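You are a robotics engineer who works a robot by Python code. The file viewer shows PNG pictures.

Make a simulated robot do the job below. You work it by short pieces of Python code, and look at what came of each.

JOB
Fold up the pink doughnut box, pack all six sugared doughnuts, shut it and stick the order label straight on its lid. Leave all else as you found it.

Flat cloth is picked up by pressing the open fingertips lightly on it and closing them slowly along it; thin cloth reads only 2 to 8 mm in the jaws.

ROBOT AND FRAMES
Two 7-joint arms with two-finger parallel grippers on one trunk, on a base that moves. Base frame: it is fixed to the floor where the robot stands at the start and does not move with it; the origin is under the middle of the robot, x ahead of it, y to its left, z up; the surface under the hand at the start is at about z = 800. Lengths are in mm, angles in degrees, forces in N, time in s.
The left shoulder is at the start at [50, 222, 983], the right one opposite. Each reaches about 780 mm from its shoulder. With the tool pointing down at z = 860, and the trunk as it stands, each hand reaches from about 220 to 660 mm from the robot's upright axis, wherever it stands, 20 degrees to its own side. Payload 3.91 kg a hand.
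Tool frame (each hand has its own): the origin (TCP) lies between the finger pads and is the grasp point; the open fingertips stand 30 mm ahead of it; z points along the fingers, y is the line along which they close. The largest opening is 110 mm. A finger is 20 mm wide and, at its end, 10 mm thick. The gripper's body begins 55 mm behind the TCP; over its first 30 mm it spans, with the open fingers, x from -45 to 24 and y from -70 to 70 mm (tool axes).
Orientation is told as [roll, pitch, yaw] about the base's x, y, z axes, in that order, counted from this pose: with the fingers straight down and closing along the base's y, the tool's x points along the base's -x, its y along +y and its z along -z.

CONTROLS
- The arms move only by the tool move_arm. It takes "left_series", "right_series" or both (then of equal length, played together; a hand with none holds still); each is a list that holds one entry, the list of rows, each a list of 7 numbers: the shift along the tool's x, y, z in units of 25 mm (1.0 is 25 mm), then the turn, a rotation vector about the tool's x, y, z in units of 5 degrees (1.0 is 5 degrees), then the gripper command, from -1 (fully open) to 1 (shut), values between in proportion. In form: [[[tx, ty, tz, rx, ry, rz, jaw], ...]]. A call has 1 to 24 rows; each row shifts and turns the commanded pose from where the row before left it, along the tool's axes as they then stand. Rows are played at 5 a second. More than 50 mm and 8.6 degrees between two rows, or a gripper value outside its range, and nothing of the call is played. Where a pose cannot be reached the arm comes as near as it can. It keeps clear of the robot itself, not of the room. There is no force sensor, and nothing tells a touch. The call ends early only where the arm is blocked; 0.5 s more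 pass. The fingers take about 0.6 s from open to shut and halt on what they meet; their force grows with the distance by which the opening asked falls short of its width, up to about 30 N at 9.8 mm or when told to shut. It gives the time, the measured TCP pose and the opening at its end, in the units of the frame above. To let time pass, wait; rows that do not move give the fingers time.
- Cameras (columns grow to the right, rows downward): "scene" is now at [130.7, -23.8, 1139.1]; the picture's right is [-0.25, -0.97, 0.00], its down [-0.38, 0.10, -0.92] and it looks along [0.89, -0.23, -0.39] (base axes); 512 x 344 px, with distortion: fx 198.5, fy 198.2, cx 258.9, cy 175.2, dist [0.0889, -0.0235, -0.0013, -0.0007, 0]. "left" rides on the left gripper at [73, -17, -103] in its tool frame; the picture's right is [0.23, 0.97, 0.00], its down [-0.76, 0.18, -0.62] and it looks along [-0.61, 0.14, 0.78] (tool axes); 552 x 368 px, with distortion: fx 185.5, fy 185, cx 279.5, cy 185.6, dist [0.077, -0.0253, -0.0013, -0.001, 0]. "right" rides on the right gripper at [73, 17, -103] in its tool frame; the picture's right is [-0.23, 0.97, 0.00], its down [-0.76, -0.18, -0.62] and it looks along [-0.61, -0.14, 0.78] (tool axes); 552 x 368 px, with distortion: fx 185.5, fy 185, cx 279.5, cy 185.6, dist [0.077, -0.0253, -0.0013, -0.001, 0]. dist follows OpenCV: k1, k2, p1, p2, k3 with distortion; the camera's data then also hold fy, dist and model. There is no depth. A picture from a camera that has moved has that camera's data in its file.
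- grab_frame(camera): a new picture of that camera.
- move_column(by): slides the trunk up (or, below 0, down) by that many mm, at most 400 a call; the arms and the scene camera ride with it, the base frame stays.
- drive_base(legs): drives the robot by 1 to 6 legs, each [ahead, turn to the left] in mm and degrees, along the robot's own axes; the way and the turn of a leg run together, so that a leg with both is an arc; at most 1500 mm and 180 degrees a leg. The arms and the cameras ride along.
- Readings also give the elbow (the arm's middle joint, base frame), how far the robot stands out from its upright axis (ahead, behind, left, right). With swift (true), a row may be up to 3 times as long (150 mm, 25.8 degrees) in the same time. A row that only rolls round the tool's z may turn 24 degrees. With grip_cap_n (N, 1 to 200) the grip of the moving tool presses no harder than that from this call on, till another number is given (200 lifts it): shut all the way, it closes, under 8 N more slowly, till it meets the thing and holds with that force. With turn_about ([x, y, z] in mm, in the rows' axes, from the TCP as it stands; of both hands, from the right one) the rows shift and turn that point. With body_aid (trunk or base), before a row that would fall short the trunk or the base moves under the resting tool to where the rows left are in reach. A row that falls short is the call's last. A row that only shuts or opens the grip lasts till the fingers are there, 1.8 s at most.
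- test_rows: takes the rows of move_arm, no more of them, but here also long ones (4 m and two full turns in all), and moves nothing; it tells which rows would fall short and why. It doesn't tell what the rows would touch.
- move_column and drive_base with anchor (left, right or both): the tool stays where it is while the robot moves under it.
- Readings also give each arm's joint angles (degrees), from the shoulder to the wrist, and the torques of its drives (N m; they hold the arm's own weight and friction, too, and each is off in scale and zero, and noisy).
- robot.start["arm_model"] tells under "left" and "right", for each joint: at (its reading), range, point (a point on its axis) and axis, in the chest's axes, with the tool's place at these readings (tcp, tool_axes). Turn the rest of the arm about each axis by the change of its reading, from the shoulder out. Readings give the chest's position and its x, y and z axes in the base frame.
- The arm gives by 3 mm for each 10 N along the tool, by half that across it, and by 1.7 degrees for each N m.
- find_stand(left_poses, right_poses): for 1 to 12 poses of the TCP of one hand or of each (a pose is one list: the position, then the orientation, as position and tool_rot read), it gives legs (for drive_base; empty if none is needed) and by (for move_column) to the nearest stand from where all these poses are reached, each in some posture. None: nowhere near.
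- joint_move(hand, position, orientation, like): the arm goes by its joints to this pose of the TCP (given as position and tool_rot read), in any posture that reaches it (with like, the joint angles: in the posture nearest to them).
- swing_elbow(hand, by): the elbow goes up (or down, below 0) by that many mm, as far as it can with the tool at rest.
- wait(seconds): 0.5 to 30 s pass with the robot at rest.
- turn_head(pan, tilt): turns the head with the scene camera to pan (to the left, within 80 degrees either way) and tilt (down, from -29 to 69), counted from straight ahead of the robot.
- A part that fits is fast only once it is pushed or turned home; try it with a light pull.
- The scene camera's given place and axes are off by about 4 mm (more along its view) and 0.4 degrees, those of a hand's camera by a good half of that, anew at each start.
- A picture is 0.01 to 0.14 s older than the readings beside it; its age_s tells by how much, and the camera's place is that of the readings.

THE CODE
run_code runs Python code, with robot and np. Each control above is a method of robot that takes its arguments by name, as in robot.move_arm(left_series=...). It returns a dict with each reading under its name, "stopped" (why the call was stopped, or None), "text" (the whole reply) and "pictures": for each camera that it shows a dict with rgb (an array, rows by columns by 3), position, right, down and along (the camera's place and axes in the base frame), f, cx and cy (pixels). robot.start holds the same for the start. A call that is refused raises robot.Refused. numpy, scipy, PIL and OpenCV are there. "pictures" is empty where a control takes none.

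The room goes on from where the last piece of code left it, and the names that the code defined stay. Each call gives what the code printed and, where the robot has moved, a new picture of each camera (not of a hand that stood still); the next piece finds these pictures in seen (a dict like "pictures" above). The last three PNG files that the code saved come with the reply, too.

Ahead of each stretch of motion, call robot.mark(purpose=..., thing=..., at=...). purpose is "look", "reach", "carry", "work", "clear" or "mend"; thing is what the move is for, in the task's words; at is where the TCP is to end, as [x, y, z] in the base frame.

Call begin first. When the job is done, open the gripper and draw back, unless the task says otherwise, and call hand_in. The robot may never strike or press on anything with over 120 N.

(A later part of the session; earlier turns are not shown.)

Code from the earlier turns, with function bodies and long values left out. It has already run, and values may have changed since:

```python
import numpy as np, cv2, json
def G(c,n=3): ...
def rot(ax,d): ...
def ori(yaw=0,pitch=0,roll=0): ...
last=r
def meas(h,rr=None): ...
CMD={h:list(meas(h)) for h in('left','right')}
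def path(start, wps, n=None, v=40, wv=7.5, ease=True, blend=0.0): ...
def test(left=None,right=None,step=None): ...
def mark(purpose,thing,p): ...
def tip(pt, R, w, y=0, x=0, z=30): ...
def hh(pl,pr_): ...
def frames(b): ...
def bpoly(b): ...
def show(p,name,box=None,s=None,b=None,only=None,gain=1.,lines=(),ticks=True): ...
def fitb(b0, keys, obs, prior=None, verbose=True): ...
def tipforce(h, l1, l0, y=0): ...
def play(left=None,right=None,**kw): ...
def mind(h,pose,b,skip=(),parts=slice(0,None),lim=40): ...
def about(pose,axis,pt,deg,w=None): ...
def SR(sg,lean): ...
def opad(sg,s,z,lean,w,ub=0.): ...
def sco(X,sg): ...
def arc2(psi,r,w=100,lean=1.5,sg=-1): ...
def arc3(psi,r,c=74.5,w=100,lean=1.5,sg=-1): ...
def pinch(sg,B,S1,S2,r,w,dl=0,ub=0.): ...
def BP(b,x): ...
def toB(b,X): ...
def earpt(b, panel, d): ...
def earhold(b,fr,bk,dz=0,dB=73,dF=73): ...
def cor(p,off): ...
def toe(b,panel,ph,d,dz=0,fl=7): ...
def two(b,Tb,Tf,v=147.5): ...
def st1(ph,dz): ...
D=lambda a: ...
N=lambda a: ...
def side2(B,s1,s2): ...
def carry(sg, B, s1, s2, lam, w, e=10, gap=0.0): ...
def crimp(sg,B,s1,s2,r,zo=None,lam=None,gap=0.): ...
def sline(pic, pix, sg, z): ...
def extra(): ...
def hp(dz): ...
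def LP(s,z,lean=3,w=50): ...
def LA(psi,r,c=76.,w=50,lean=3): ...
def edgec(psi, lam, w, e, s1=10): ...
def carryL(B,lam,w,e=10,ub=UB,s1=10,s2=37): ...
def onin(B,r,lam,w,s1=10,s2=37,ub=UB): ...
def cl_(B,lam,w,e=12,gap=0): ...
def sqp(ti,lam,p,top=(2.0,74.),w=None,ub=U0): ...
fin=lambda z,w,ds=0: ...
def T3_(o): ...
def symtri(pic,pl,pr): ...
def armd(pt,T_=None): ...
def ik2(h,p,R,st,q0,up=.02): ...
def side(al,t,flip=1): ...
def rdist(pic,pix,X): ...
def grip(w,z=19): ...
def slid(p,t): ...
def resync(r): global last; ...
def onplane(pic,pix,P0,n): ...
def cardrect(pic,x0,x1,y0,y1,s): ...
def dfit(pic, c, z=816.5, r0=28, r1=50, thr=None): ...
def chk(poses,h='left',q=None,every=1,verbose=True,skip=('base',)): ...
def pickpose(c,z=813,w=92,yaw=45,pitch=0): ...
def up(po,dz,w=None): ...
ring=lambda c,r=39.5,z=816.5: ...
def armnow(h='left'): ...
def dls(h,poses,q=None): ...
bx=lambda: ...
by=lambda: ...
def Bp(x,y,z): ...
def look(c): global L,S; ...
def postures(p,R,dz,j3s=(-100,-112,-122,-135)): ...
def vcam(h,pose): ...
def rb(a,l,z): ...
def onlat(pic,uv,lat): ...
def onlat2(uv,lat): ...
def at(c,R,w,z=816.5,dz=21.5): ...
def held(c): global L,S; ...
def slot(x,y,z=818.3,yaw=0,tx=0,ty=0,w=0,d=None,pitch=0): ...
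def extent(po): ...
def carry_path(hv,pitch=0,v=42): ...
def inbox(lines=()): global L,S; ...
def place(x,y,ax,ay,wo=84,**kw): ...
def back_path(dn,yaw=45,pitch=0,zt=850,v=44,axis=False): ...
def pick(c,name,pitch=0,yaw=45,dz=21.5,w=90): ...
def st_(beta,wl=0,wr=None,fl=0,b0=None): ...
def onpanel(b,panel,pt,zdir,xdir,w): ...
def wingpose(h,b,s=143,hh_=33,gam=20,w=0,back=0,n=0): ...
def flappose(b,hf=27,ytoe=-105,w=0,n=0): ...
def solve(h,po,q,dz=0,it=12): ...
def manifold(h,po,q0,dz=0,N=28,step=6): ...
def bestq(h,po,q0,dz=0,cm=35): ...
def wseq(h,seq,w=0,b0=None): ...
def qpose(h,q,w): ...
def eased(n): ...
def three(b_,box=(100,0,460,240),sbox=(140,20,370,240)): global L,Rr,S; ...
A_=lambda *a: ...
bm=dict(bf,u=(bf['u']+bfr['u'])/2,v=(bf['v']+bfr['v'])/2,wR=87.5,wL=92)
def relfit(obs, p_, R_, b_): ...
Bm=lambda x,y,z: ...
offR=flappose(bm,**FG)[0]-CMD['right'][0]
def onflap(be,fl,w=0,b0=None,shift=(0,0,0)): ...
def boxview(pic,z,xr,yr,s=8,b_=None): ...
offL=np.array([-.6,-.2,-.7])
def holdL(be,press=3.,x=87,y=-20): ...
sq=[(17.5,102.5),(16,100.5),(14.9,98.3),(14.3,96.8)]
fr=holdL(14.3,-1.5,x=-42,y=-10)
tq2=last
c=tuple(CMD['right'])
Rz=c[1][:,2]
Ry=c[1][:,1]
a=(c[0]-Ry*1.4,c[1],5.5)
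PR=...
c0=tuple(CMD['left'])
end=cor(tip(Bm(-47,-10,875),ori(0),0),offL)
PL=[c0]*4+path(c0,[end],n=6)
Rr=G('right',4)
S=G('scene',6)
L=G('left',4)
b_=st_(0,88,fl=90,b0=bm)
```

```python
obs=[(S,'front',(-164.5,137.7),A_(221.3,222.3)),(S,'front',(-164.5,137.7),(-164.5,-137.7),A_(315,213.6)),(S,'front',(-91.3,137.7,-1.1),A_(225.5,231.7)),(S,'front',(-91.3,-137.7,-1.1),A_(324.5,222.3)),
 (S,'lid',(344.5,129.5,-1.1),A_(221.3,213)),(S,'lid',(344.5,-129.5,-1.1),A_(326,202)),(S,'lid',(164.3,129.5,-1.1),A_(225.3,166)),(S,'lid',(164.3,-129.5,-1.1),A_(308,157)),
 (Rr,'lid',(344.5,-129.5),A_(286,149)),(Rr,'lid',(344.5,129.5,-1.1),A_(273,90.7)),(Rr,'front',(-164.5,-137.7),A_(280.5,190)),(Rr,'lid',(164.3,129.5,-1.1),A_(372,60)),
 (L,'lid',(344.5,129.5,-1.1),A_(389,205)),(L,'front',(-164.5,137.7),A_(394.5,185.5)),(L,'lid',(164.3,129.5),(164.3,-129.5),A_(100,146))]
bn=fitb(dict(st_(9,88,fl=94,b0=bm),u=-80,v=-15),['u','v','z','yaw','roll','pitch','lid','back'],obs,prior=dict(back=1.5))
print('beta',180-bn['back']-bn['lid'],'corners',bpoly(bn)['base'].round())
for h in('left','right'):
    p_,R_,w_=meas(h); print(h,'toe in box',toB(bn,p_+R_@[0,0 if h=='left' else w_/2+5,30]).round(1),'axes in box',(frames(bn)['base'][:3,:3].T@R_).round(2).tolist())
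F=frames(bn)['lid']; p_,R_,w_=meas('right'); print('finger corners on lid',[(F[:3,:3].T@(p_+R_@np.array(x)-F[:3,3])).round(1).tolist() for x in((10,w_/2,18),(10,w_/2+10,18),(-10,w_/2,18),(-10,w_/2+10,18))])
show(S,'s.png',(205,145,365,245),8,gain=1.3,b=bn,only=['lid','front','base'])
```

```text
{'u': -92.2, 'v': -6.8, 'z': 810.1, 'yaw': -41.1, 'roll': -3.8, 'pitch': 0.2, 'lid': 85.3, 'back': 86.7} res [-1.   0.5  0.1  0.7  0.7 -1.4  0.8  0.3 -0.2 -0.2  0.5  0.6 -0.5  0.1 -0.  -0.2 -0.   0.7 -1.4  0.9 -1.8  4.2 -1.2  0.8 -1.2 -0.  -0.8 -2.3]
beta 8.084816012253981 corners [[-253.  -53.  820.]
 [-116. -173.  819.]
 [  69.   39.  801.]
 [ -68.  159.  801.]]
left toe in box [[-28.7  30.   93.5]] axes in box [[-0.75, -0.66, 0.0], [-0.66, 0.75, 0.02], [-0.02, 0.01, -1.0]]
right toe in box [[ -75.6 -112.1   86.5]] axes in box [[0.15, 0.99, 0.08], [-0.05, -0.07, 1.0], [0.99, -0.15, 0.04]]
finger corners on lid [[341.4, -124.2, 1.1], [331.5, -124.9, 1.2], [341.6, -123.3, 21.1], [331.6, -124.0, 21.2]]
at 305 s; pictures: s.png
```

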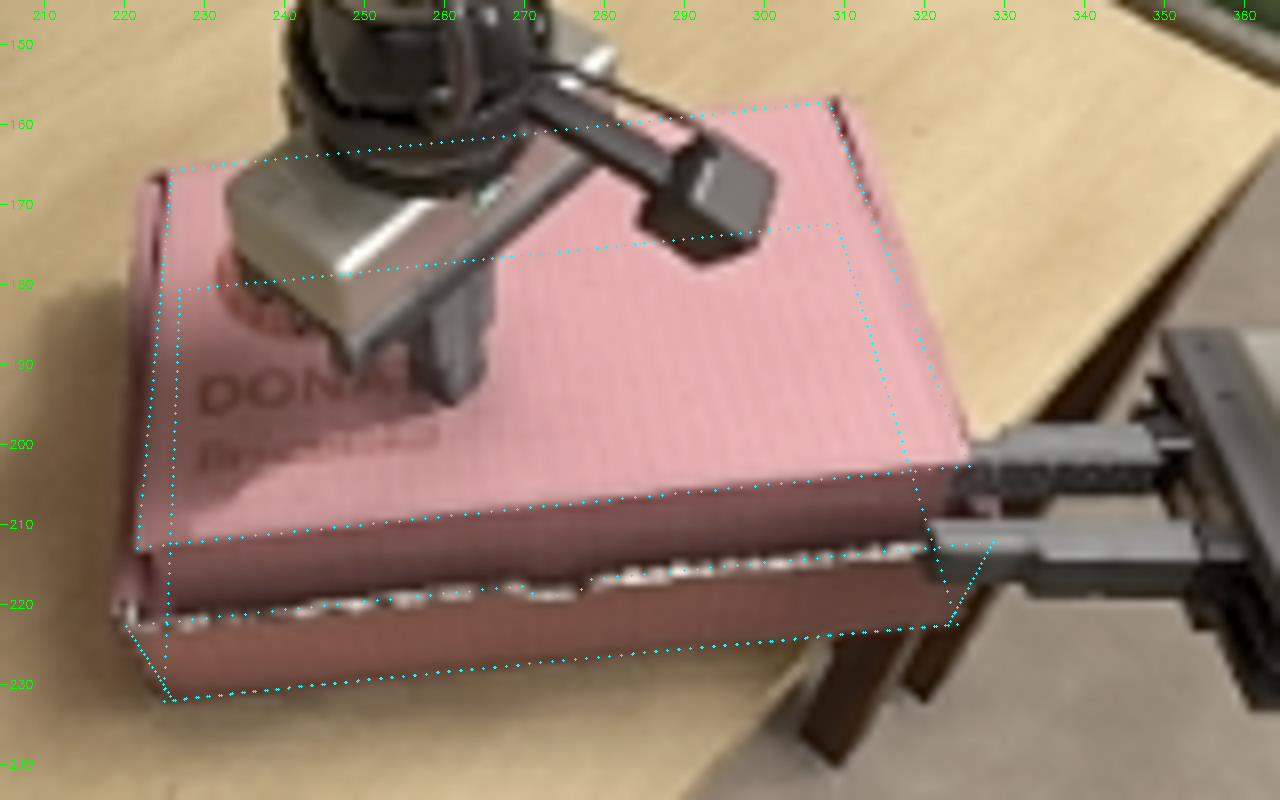

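```python
cL=tuple(CMD['left']); cR=tuple(CMD['right'])
yb=rot('z',-41.1)[:,1]
tL=(np.array([-92.3,35.4,921.8]),cL[1],0); tR=(np.array([-252.8,-45.9,885.8])-yb*6-cR[1][:,1]*.8,cR[1],cR[2])
mark('mend','set the box flat and free the finger',tR[0])
play(left=path(cL,[tL],n=6),right=path(cR,[tR],n=6))
Rr=G('right',4); S=G('scene',6); L=G('left',4)
print('left',tipforce('left',last,tq2),'right',tipforce('right',last,tq2))
show(S,'s.png',(205,145,365,245),8,gain=1.3); show(Rr,'r.png',(240,120,360,230),9,gain=1.3)
```

```text
left p [-93.3  34.9 923.4] rpy [-0.5  0.4  0.3] w 0.1 | meas-cmd [-1.  -0.5  1.6] [-0.5  0.4  0.3] q [  93    8 -118   90  -87   62  -54] elb [  41.  256. 1246.]
right p [-255.2  -50.6  889.4] rpy [-93.2  82.3 131.2] w 20.2 | meas-cmd [ 2.  -0.8  3.5] [ 0.4 -0.2 -0. ] q [  23   52  -62   76  -17   71 -121] elb [-599.  -83. 1066.]
t 307.0 chest [-376.  328. 1242.] stopped None
left [ 1.3  3.8 -5.8] right [-0.8 -7.5  4.1]
at 307 s; pictures: scene, right, left, s.png, r.png
```

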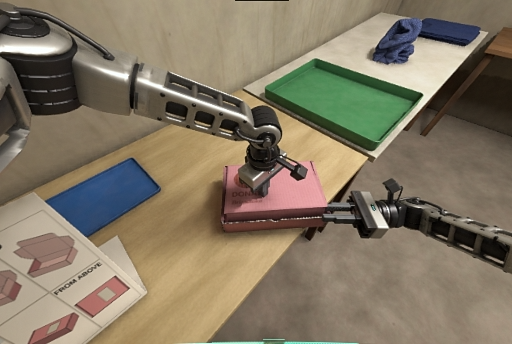

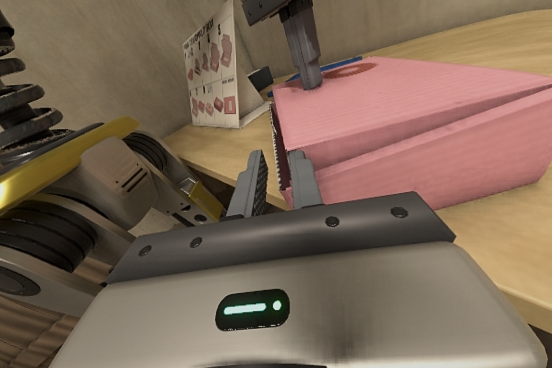

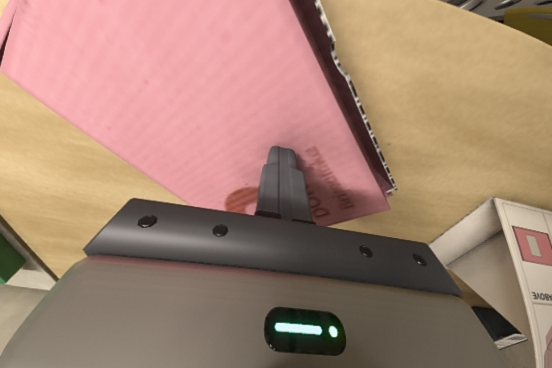

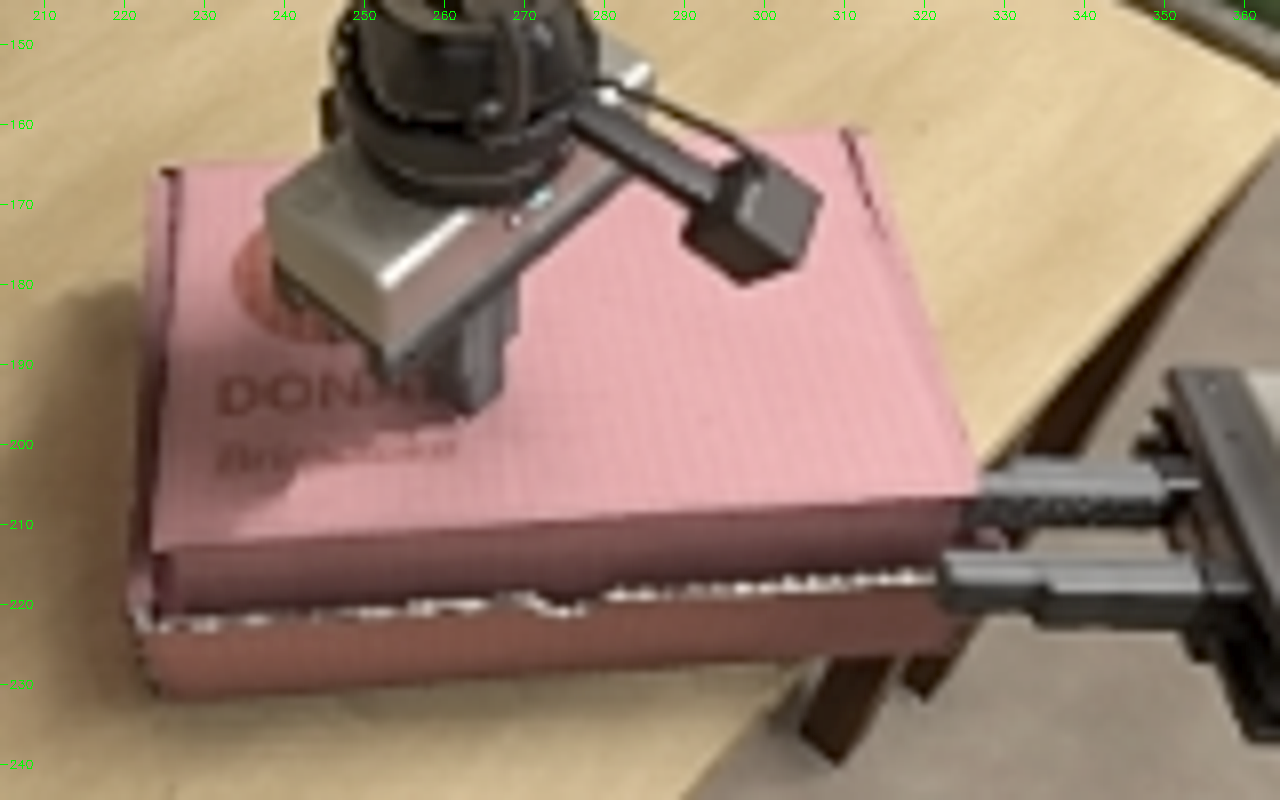

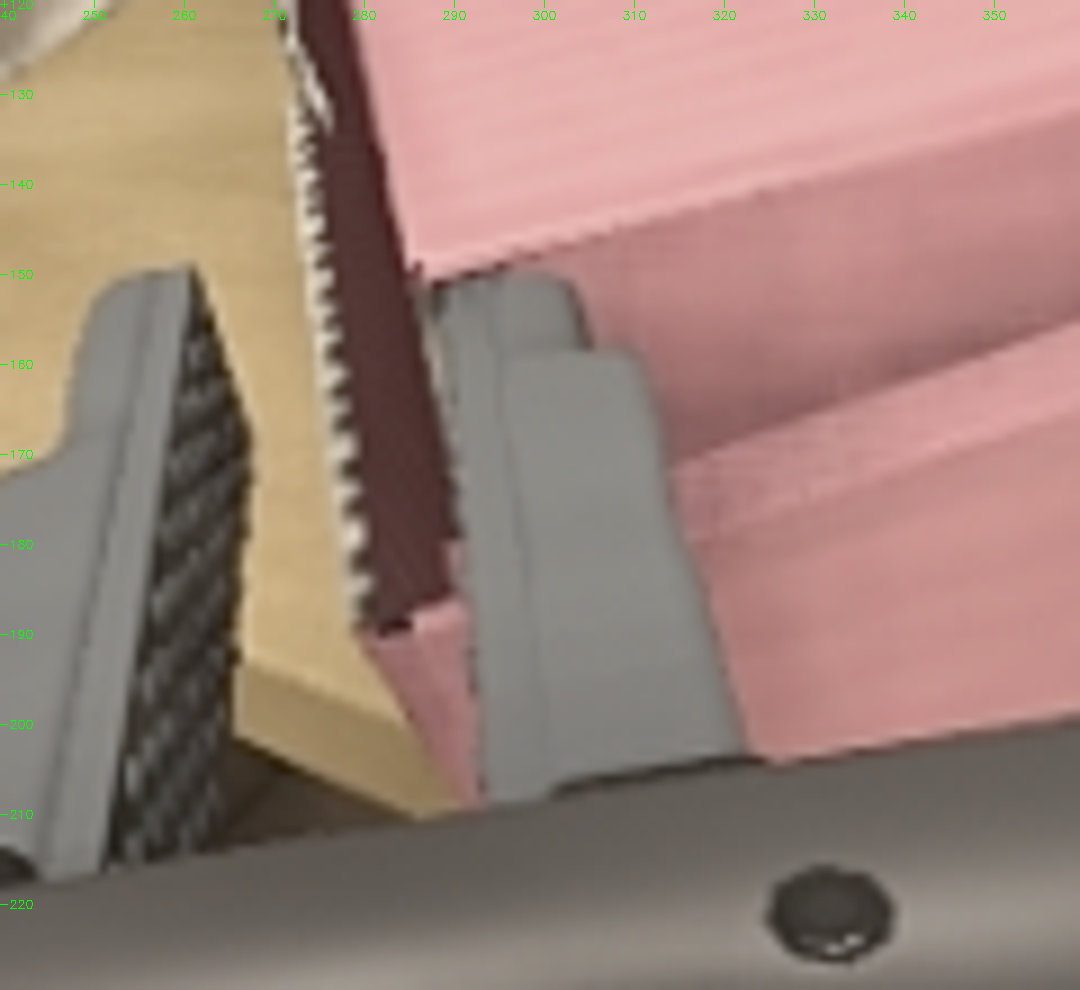

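```python
R_prev,S_prev,tq3=Rr,S,last
cR=tuple(CMD['right']); tR=(cR[0]-cR[1][:,2]*10,cR[1],cR[2])
play(right=path(cR,[tR],n=3))
Rr=G('right',4); S=G('scene',6); L=G('left',4)
print('left',tipforce('left',last,tq3),'right',tipforce('right',last,tq3))
show(S,'s.png',(205,145,365,245),8,gain=1.3); show(Rr,'r.png',(240,120,360,230),9,gain=1.3)
```

```text
left p [-93.   35.3 923.2] rpy [-0.5  0.4  0.3] w 0.1 | meas-cmd [-0.7 -0.1  1.4] [-0.5  0.4  0.3] q [  93    8 -118   90  -87   62  -54] elb [  41.  256. 1246.]
right p [-260.4  -55.   889.2] rpy [-92.   82.6 132.6] w 20.1 | meas-cmd [4.1 1.9 3.3] [ 0.1 -0.3  0.2] q [  23   53  -62   75  -17   72 -121] elb [-598.  -86. 1066.]
t 307.8 chest [-376.  328. 1242.] stopped None
left [-0.5 -0.3  0.3] right [ 0.4 -4.6 -0.1]
at 308 s; pictures: scene, right, s.png, r.png
```

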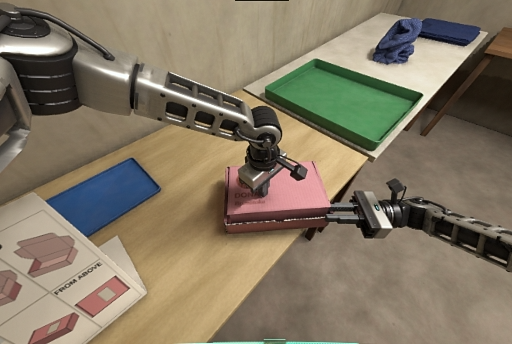

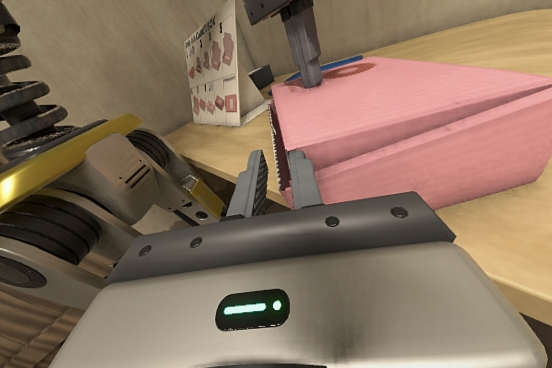

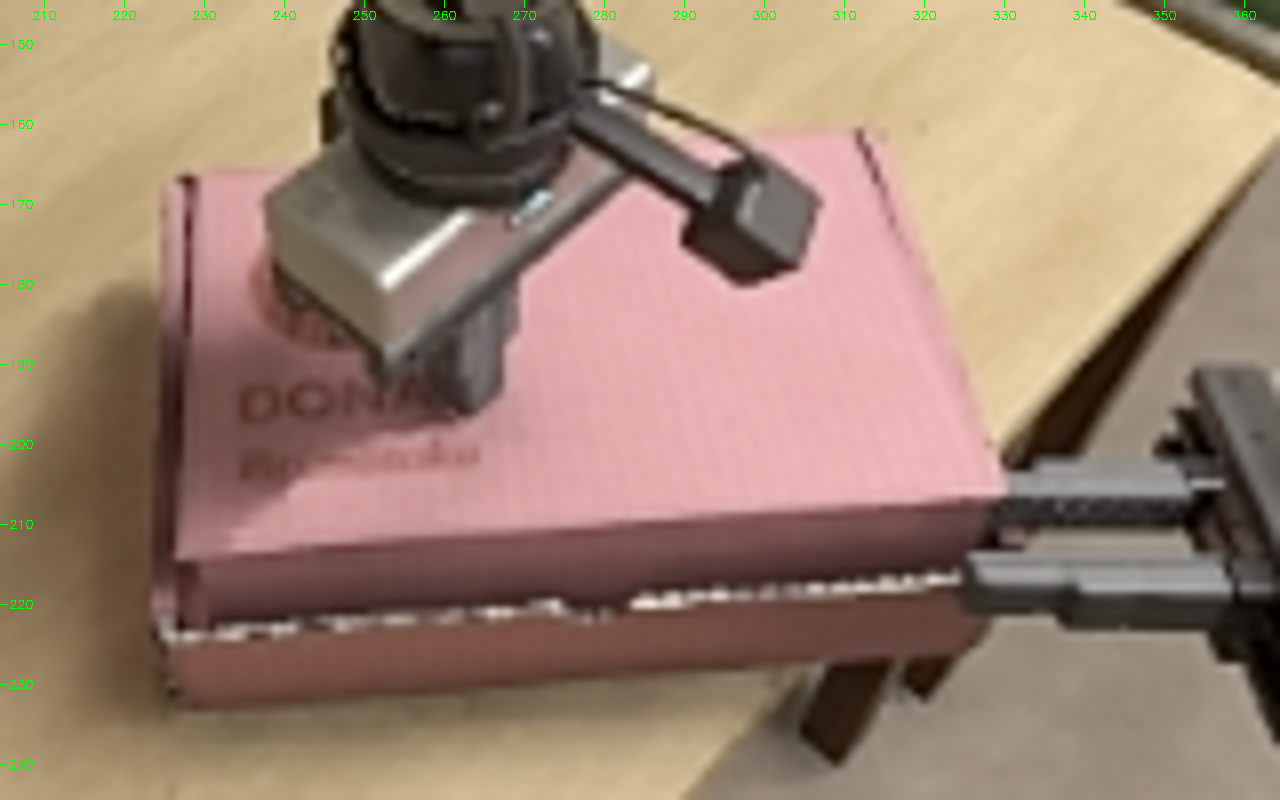

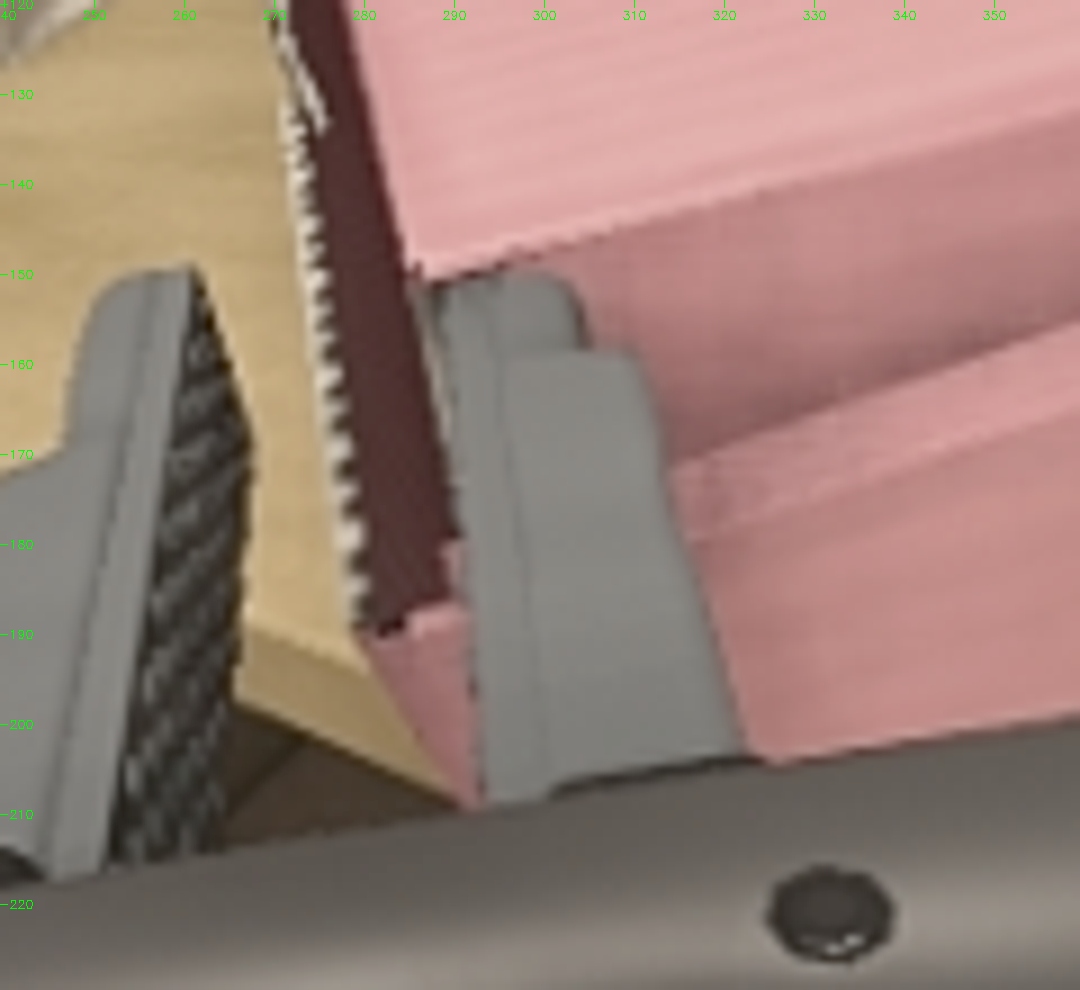

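```python
bn2=dict(bn,u=-97+60,v=-12+46,z=801.8,roll=0,pitch=0,yaw=-40.3)
Bn=lambda x,y,z,b_=None:np.r_[BP(b_ or bn2,[x,y,0])[:2],z]
cL=tuple(CMD['left']); cR=tuple(CMD['right'])
tR=(cR[0]+[62,48,0],cR[1],cR[2]); hv=tip(Bn(-68,150,912),ori(49.7),0)
PL=path(cL,[up(cL,24),(Bn(-55,90,955),ori(30),0),hv],n=10,blend=.5)
PR=[cR,cR]+path(cR,[tR],n=8)
chk(PL,every=3); t=test(left=PL,right=PR)
if 'every row is in reach' in t['text']:
    mark('mend','slide the box back from the table edge',tR[0])
    play(left=PL,right=PR)
    Rr=G('right',4); S=G('scene',6); L=G('left',4); tq4=last
    show(S,'s.png',(170,135,350,245),7,gain=1.3,b=bn2,only=['lid','front','tL']); show(L,'l.png',(100,0,460,240),3.5,gain=1.2,b=bn2,only=['lid','front','tL']); show(Rr,'r.png',(240,120,360,230),7,gain=1.3)
```

```text
0 [-92.  36. 935.] q [  94    8 -117   91  -86   63  -54] elb [  44.  256. 1253.] armcard,handcard,armbox,handbox,jmargin,reach (171, 296, 102, 50, 30, 439)
3 [-54.  91. 951.] q [  99   20 -120  104  -88   62  -38] elb [  79.  310. 1274.] armcard,handcard,armbox,handbox,jmargin,reach (165, 236, 115, 54, 27, 394)
6 [-13. 153. 951.] q [ 100   35 -122  113  -93   63  -23] elb [ 105.  381. 1274.] armcard,handcard,armbox,handbox,jmargin,reach (137, 172, 130, 48, 25, 356)
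9 [  8. 192. 942.] q [  98   44 -122  117  -98   64  -12] elb [ 114.  428. 1261.] armcard,handcard,armbox,handbox,jmargin,reach (107, 132, 145, 38, 25, 338)
min [107 132 102  38  25 338] maxreach 439
every row is in reach
left p [  8.6 192.4 944. ] rpy [-0.1  0.2 49.5] w 0.1 | meas-cmd [0.5 0.1 2. ] [-0.2  0.1 -0.2] q [  99   44 -124  117  -97   62  -12] elb [ 115.  428. 1267.]
right p [-201.5   -9.9  888.2] rpy [-90.9  82.5 133.5] w 20.1 | meas-cmd [ 1.  -1.1  2.3] [ 0.1 -0.1  0. ] q [  24   46  -63   79  -21   62 -118] elb [-571.  -77. 1048.]
t 310.3 chest [-378.  327. 1242.] stopped None
at 310 s; pictures: scene, right, left, s.png, l.png, r.png
```

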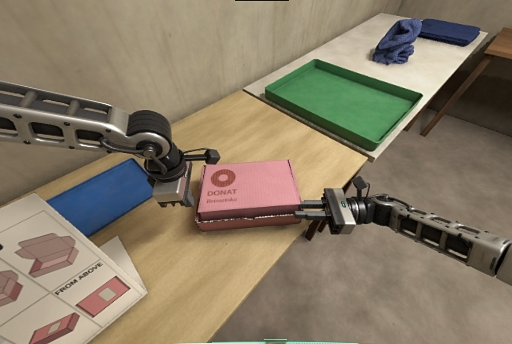

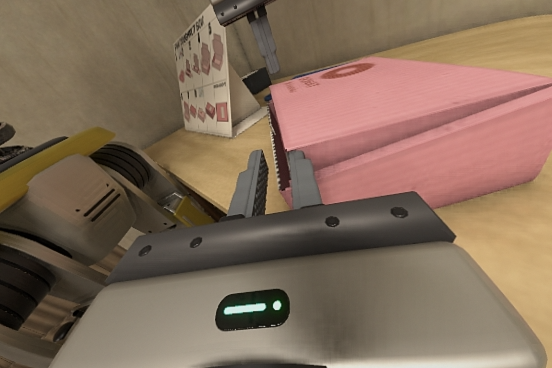

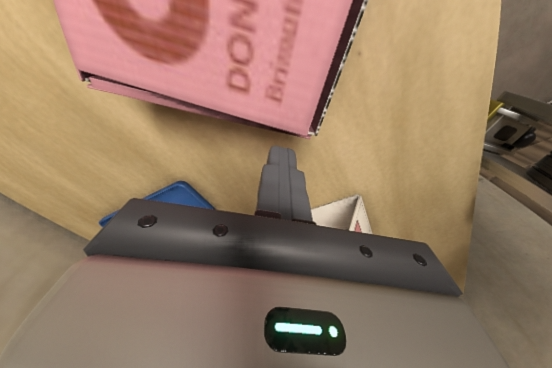

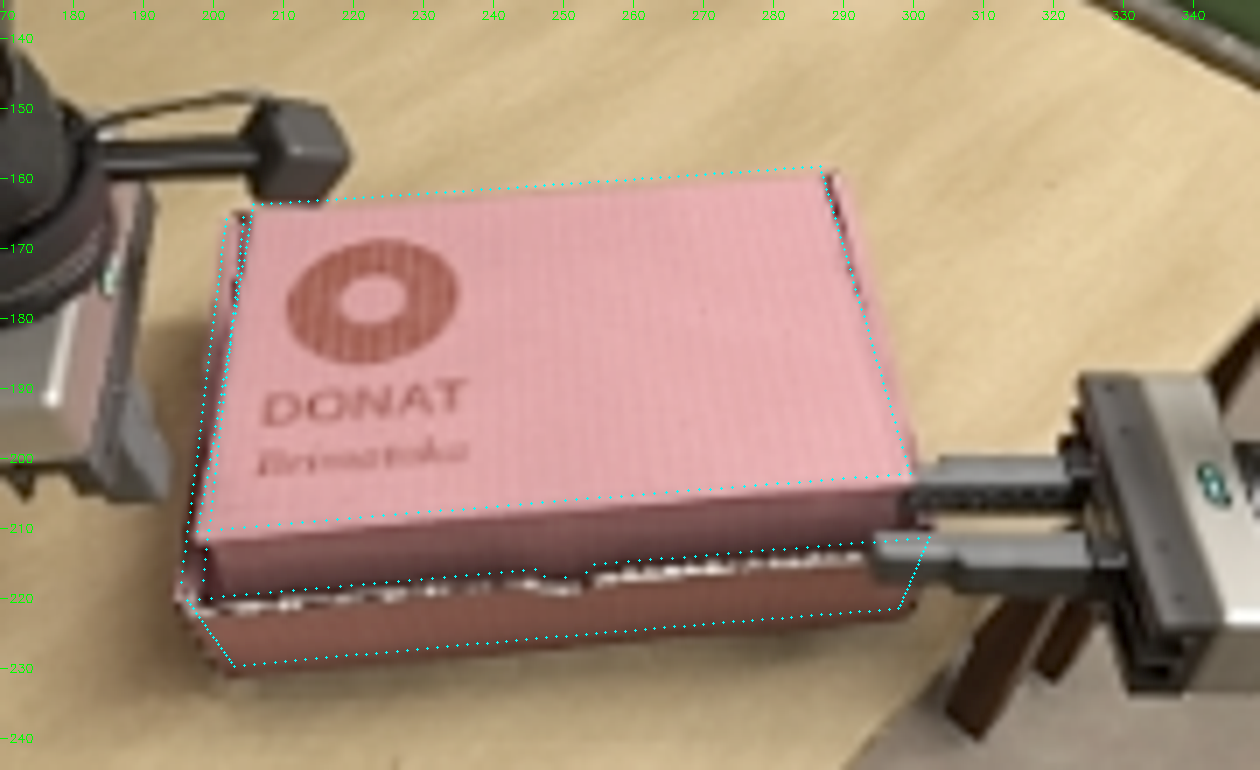

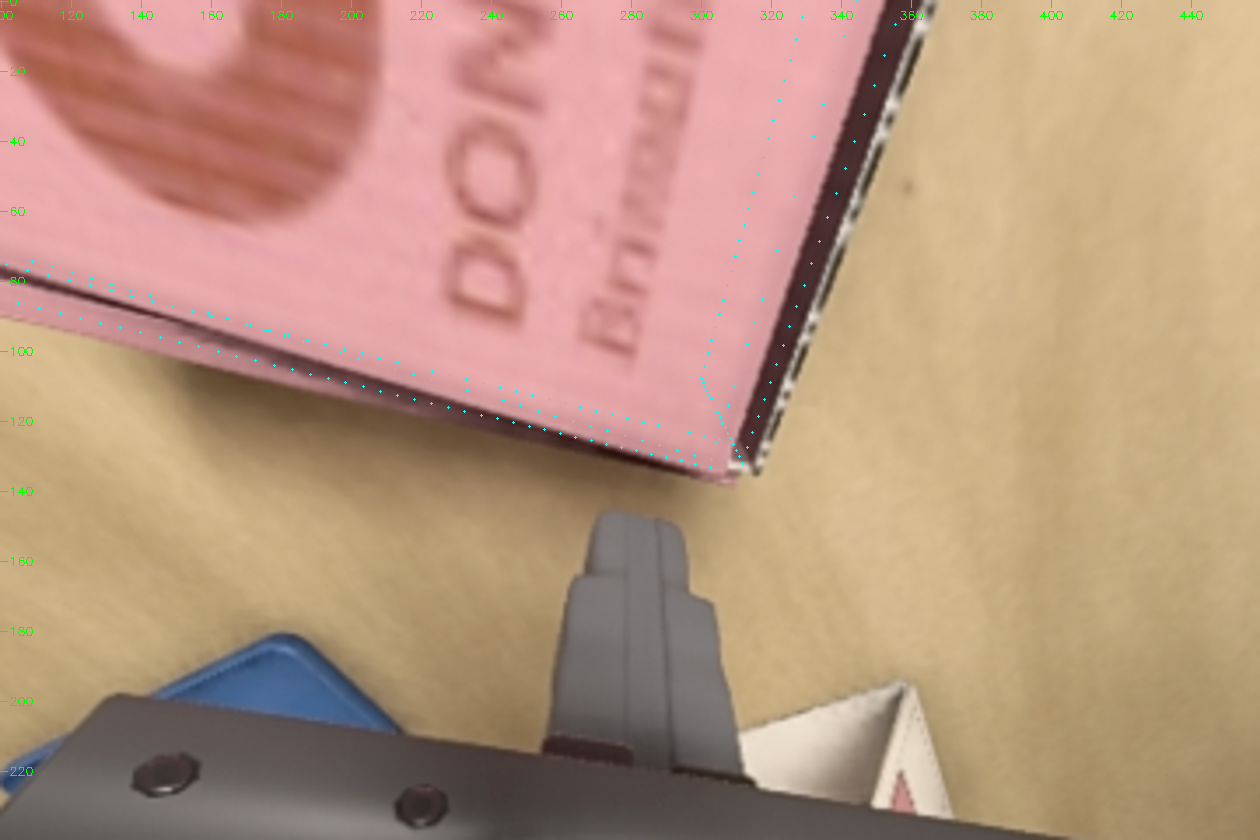

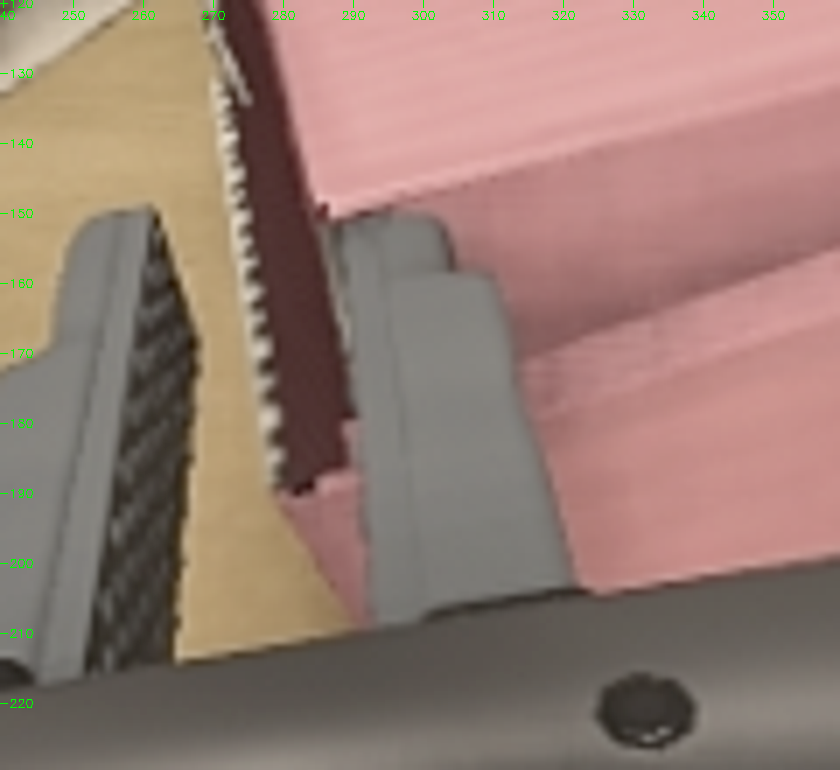

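```python
obs=[(S,'front',(-164.5,137.7),A_(195.8,221.5)),(S,'front',(-164.5,137.7),(-164.5,-137.7),A_(290,214.5)),(S,'front',(-91.3,137.7,-1.1),A_(202.5,231)),(S,'front',(-91.3,-137.7,-1.1),A_(298.3,222.7)),
 (S,'lid',(344.5,129.5,-1.1),A_(197,212)),(S,'lid',(344.5,-129.5,-1.1),A_(301,203.5)),(S,'lid',(164.3,-129.5,-1.1),A_(287,159.5)),
 (L,'front',(-164.5,137.7),A_(315.7,134.7)),(L,'front',(-164.5,137.7),(-164.5,-137.7),A_(358,20)),(L,'oL',(-92.5,213.2,-1.1),(92.5,213.2,-1.1),A_(110,92.7)),(L,'oL',(-92.5,213.2,-1.1),A_(310,139)),(L,'lid',(344.5,129.5),(164.3,129.5),A_(200,104.7)),(L,'lid',(344.5,129.5),(344.5,-129.5),A_(341,30))]
bn3=fitb(bn2,['u','v','yaw','lid','back'],obs,prior=dict(back=1.5)); print(180-bn3['back']-bn3['lid'])
bl=fitb(bn3,['u','v','yaw'],obs[7:],prior=dict(u=3,v=3,yaw=1)); print(toB(bn3,[bl['u'],bl['v'],bl['z']]).round(1))
p_,R_,_=meas('left'); print('toe in box',toB(bl,p_+R_@[0,0,30]).round(1))
show(L,'l.png',(180,60,360,200),7,gain=1.3,b=bl,only=['lid','front','tL'])
```

```text
{'u': -38.9, 'v': 38.6, 'yaw': -40.2, 'lid': 85.9, 'back': 86.2} res [-0.6  0.6  0.7 -0.5  0.8 -0.7  0.5 -0.4 -0.1 -1.9 -0.2 -0.9 -0.6 -0.1  0.2  0.2 -0.5 -0.1 -1.  -0.6 -0.4]
7.91287843873377
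{'u': -38.4, 'v': 38.9, 'yaw': -40.0} res [-0.1  0.6  0.2  0.  -0.1 -0.7 -0.1 -0.4]
[[0.2 0.6 0. ]]
toe in box [[-62.7 147.7 112.2]]
at 310 s; pictures: l.png
```

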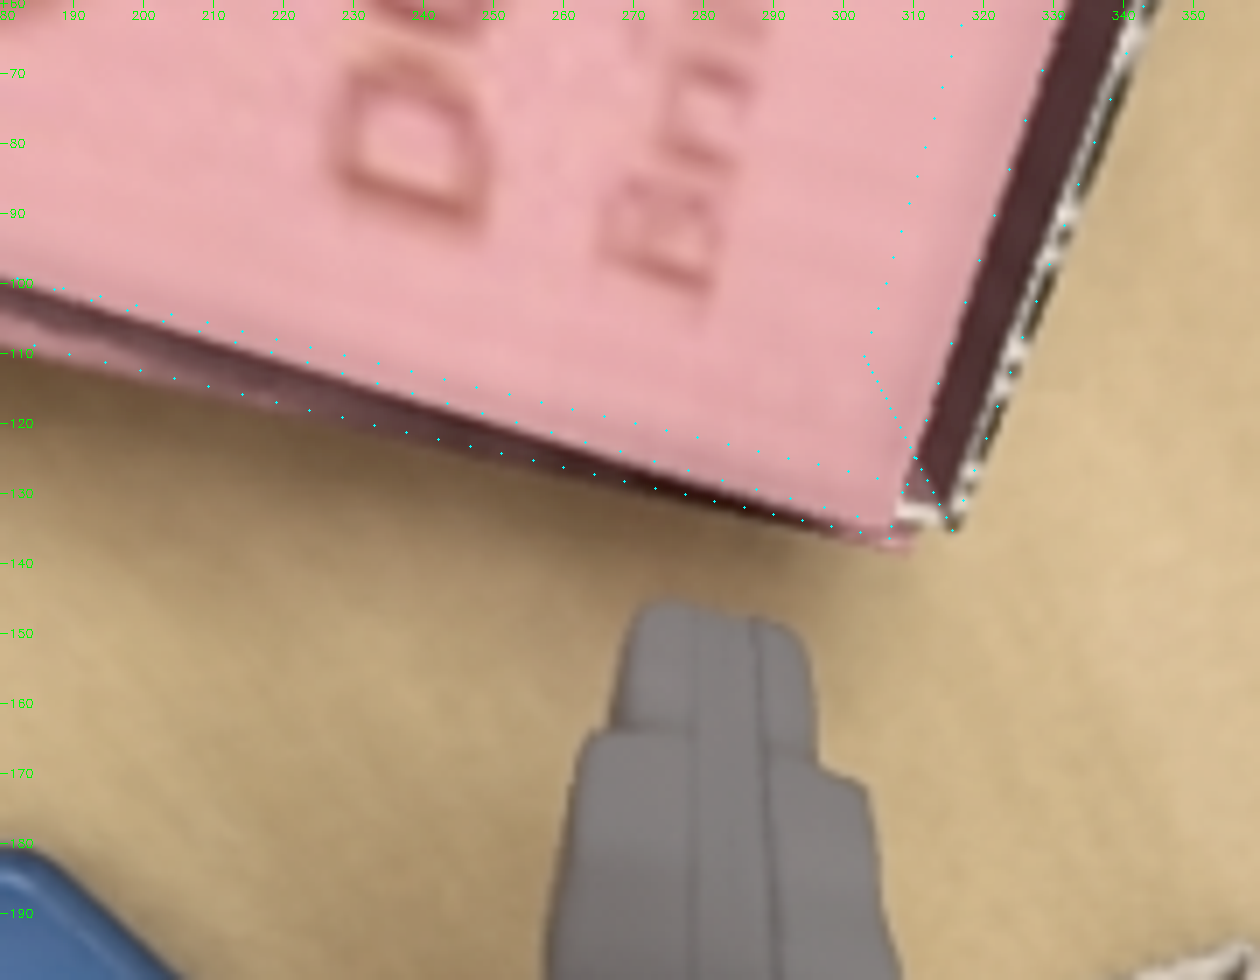

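```python
off=meas('left')[0]-CMD['left'][0]; off[2]=.5
Rl=ori(50); pz=lambda z,y=143.5:cor(tip(Bn(-70,y,z,bl),Rl,0),off)
PL=[pz(906,145),pz(894,144.2),pz(883),pz(875),pz(868),pz(862),pz(860)]
mark('mend','hold the box and free the right finger',PL[-1][0])
if play(left=PL):
    tq5=last; print('left',tipforce('left',last,tq4),'toe',toB(bl,meas('left')[0]+meas('left')[1]@[0,0,30]).round(1))
    if meas('left')[0][2]>902:
        cR=tuple(CMD['right']); play(right=path(cR,[(cR[0]-cR[1][:,2]*16,cR[1],cR[2])],n=5))
        print('left',tipforce('left',last,tq4),'right',tipforce('right',last,tq5))
Rr=G('right',4); S=G('scene',6); L=G('left',4)
show(S,'s.png',(170,135,350,245),7,gain=1.3,b=bl,only=['lid','front']); show(L,'l.png',(180,60,360,200),5,gain=1.3); show(Rr,'r.png',(240,120,360,230),7,gain=1.3)
```

```text
left p [  1.6 194.3 905.8] rpy [-0.4  0.7 49.9] w 0.1 | meas-cmd [ 1.8  0.5 16.3] [-0.8  0.1 -0.1] q [  93   42 -125  115 -103   59   -9] elb [ 109.  416. 1247.]
right p [-201.7   -9.6  888.2] rpy [-90.7  82.6 133.7] w 20.4 | meas-cmd [ 0.7 -0.7  2.3] [-0.  -0.1  0. ] q [  24   46  -63   78  -21   62 -118] elb [-569.  -77. 1048.]
t 311.8 chest [-379.  329. 1244.] stopped None
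left [  5.6  -6.  -41.7] toe [[-69.1 144.3  74. ]]
left p [ -1.8 189.7 904.9] rpy [-0.6  1.5 49.6] w 0.1 | meas-cmd [-1.6 -4.1 15.4] [-1.5  0.5 -0.4] q [  93   42 -125  115 -103   58   -9] elb [ 113.  413. 1245.]
right p [-208.3  -11.8  888. ] rpy [-91.2  82.6 133.5] w 20.3 | meas-cmd [5.6 8.2 2.1] [ 0.  -0.2  0.3] q [  24   46  -62   78  -21   63 -118] elb [-570.  -80. 1048.]
t 313.3 chest [-379.  329. 1242.] stopped None
left [  3.1   3.6 -36.9] right [  0.7 -19.8   3. ]
at 313 s; pictures: scene, right, left, s.png, l.png, r.png
```

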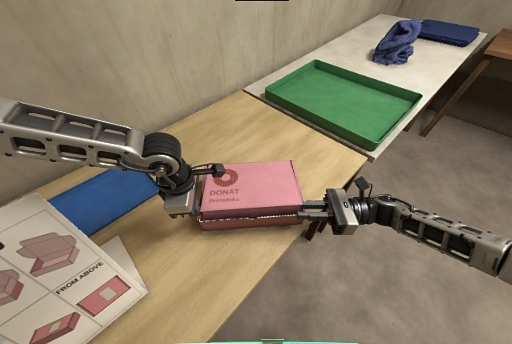

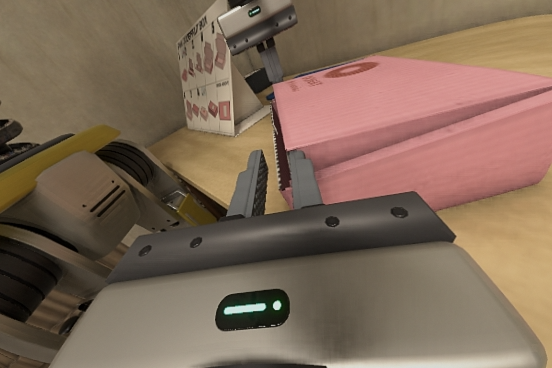

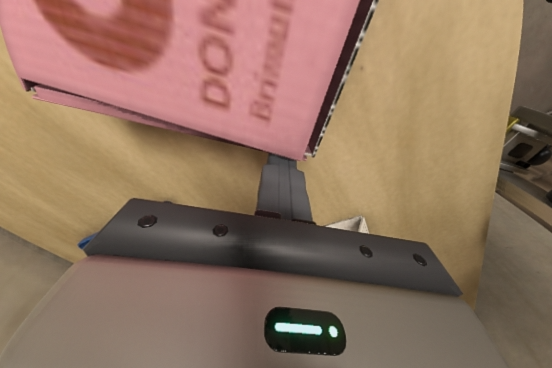

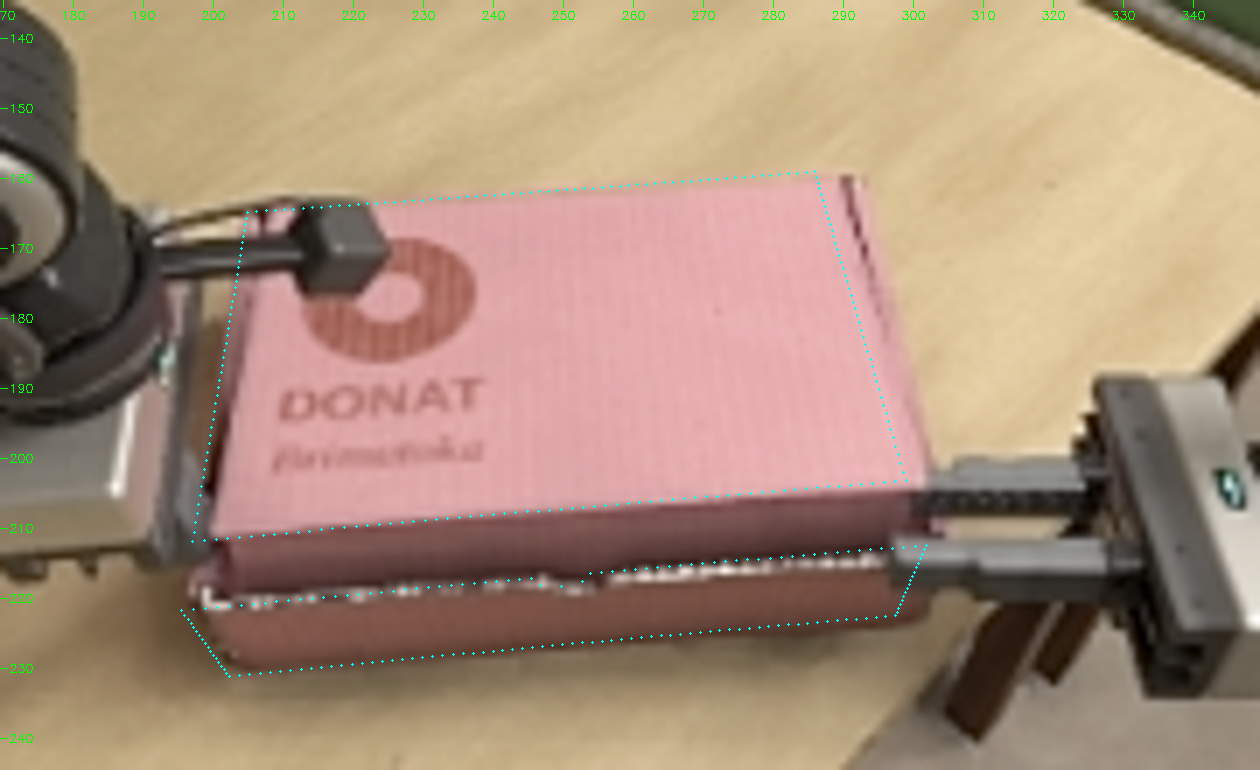

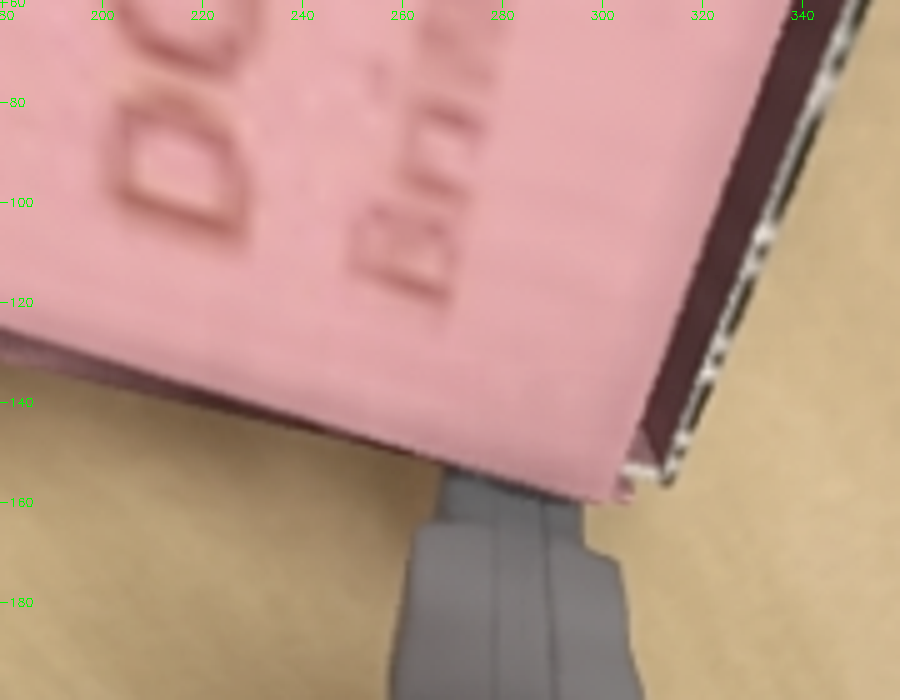

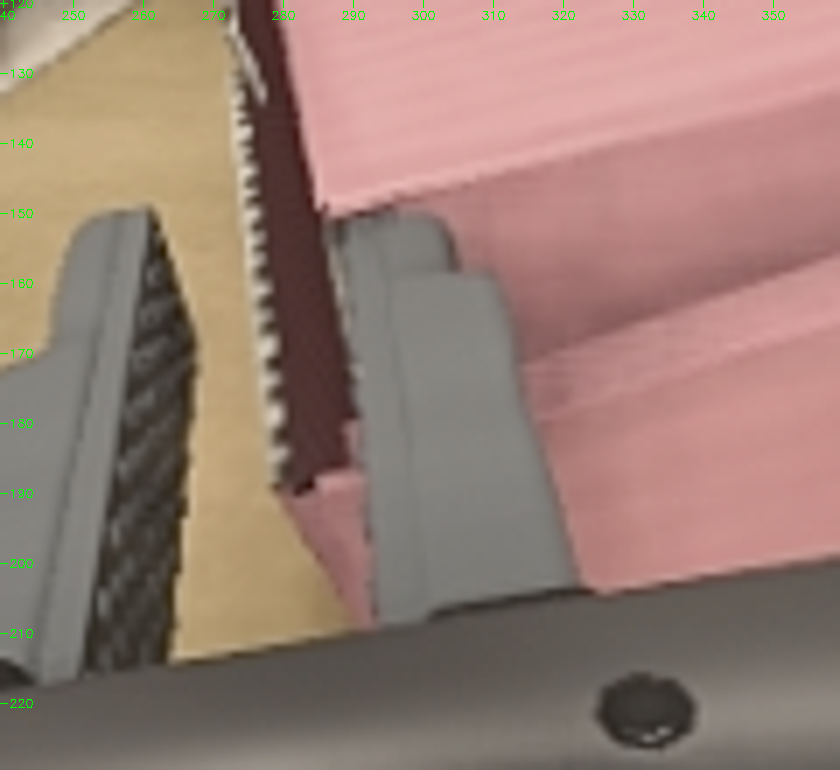

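```python
cL=tuple(CMD['left']); cR=tuple(CMD['right']); yb=rot('z',bl['yaw'])[:,1]
PL=[(cL[0]+[0,0,-4]+yb*1,cL[1],0),(cL[0]+[0,0,-7]+yb*2,cL[1],0)]
pv=cR[0]+cR[1]@[0,15,14]
PR=[cR]
for k_,(dd,ya) in enumerate(((2,-1),(5,-2.5),(8,-4),(11,-5),(14,-6),(16,-6))):
    po=about(cR,'z',pv,ya); PR.append((po[0]-cR[1][:,2]*dd,po[1],cR[2]))
play(left=PL,right=PR)
print('left',tipforce('left',last,tq4),'right',tipforce('right',last,tq5))
Rr=G('right',4); S=G('scene',6); L=G('left',4)
show(S,'s.png',(170,135,350,245),7,gain=1.3,b=bl,only=['lid','front']); show(L,'l.png',(180,60,360,200),5,gain=1.3); show(Rr,'r.png',(240,120,360,230),7,gain=1.3)
```

```text
left p [ -2.9 189.4 905.4] rpy [-1.   2.3 49.5] w 0.1 | meas-cmd [-4.  -6.  22.9] [-2.4  0.7 -0.5] q [  93   42 -124  115 -104   58   -9] elb [ 113.  415. 1242.]
right p [-217.7  -16.9  889.3] rpy [-89.1  82.5 131. ] w 19.4 | meas-cmd [ 7.5 12.2  3.4] [-0.1  0.1  1.7] q [  20   49  -60   82  -18   59 -120] elb [-591.  -71. 1049.]
t 315.2 chest [-379.  330. 1243.] stopped None
left [  2.7   8.1 -51.5] right [  4.1 -29.    3. ]
at 315 s; pictures: scene, right, s.png, l.png, r.png
```

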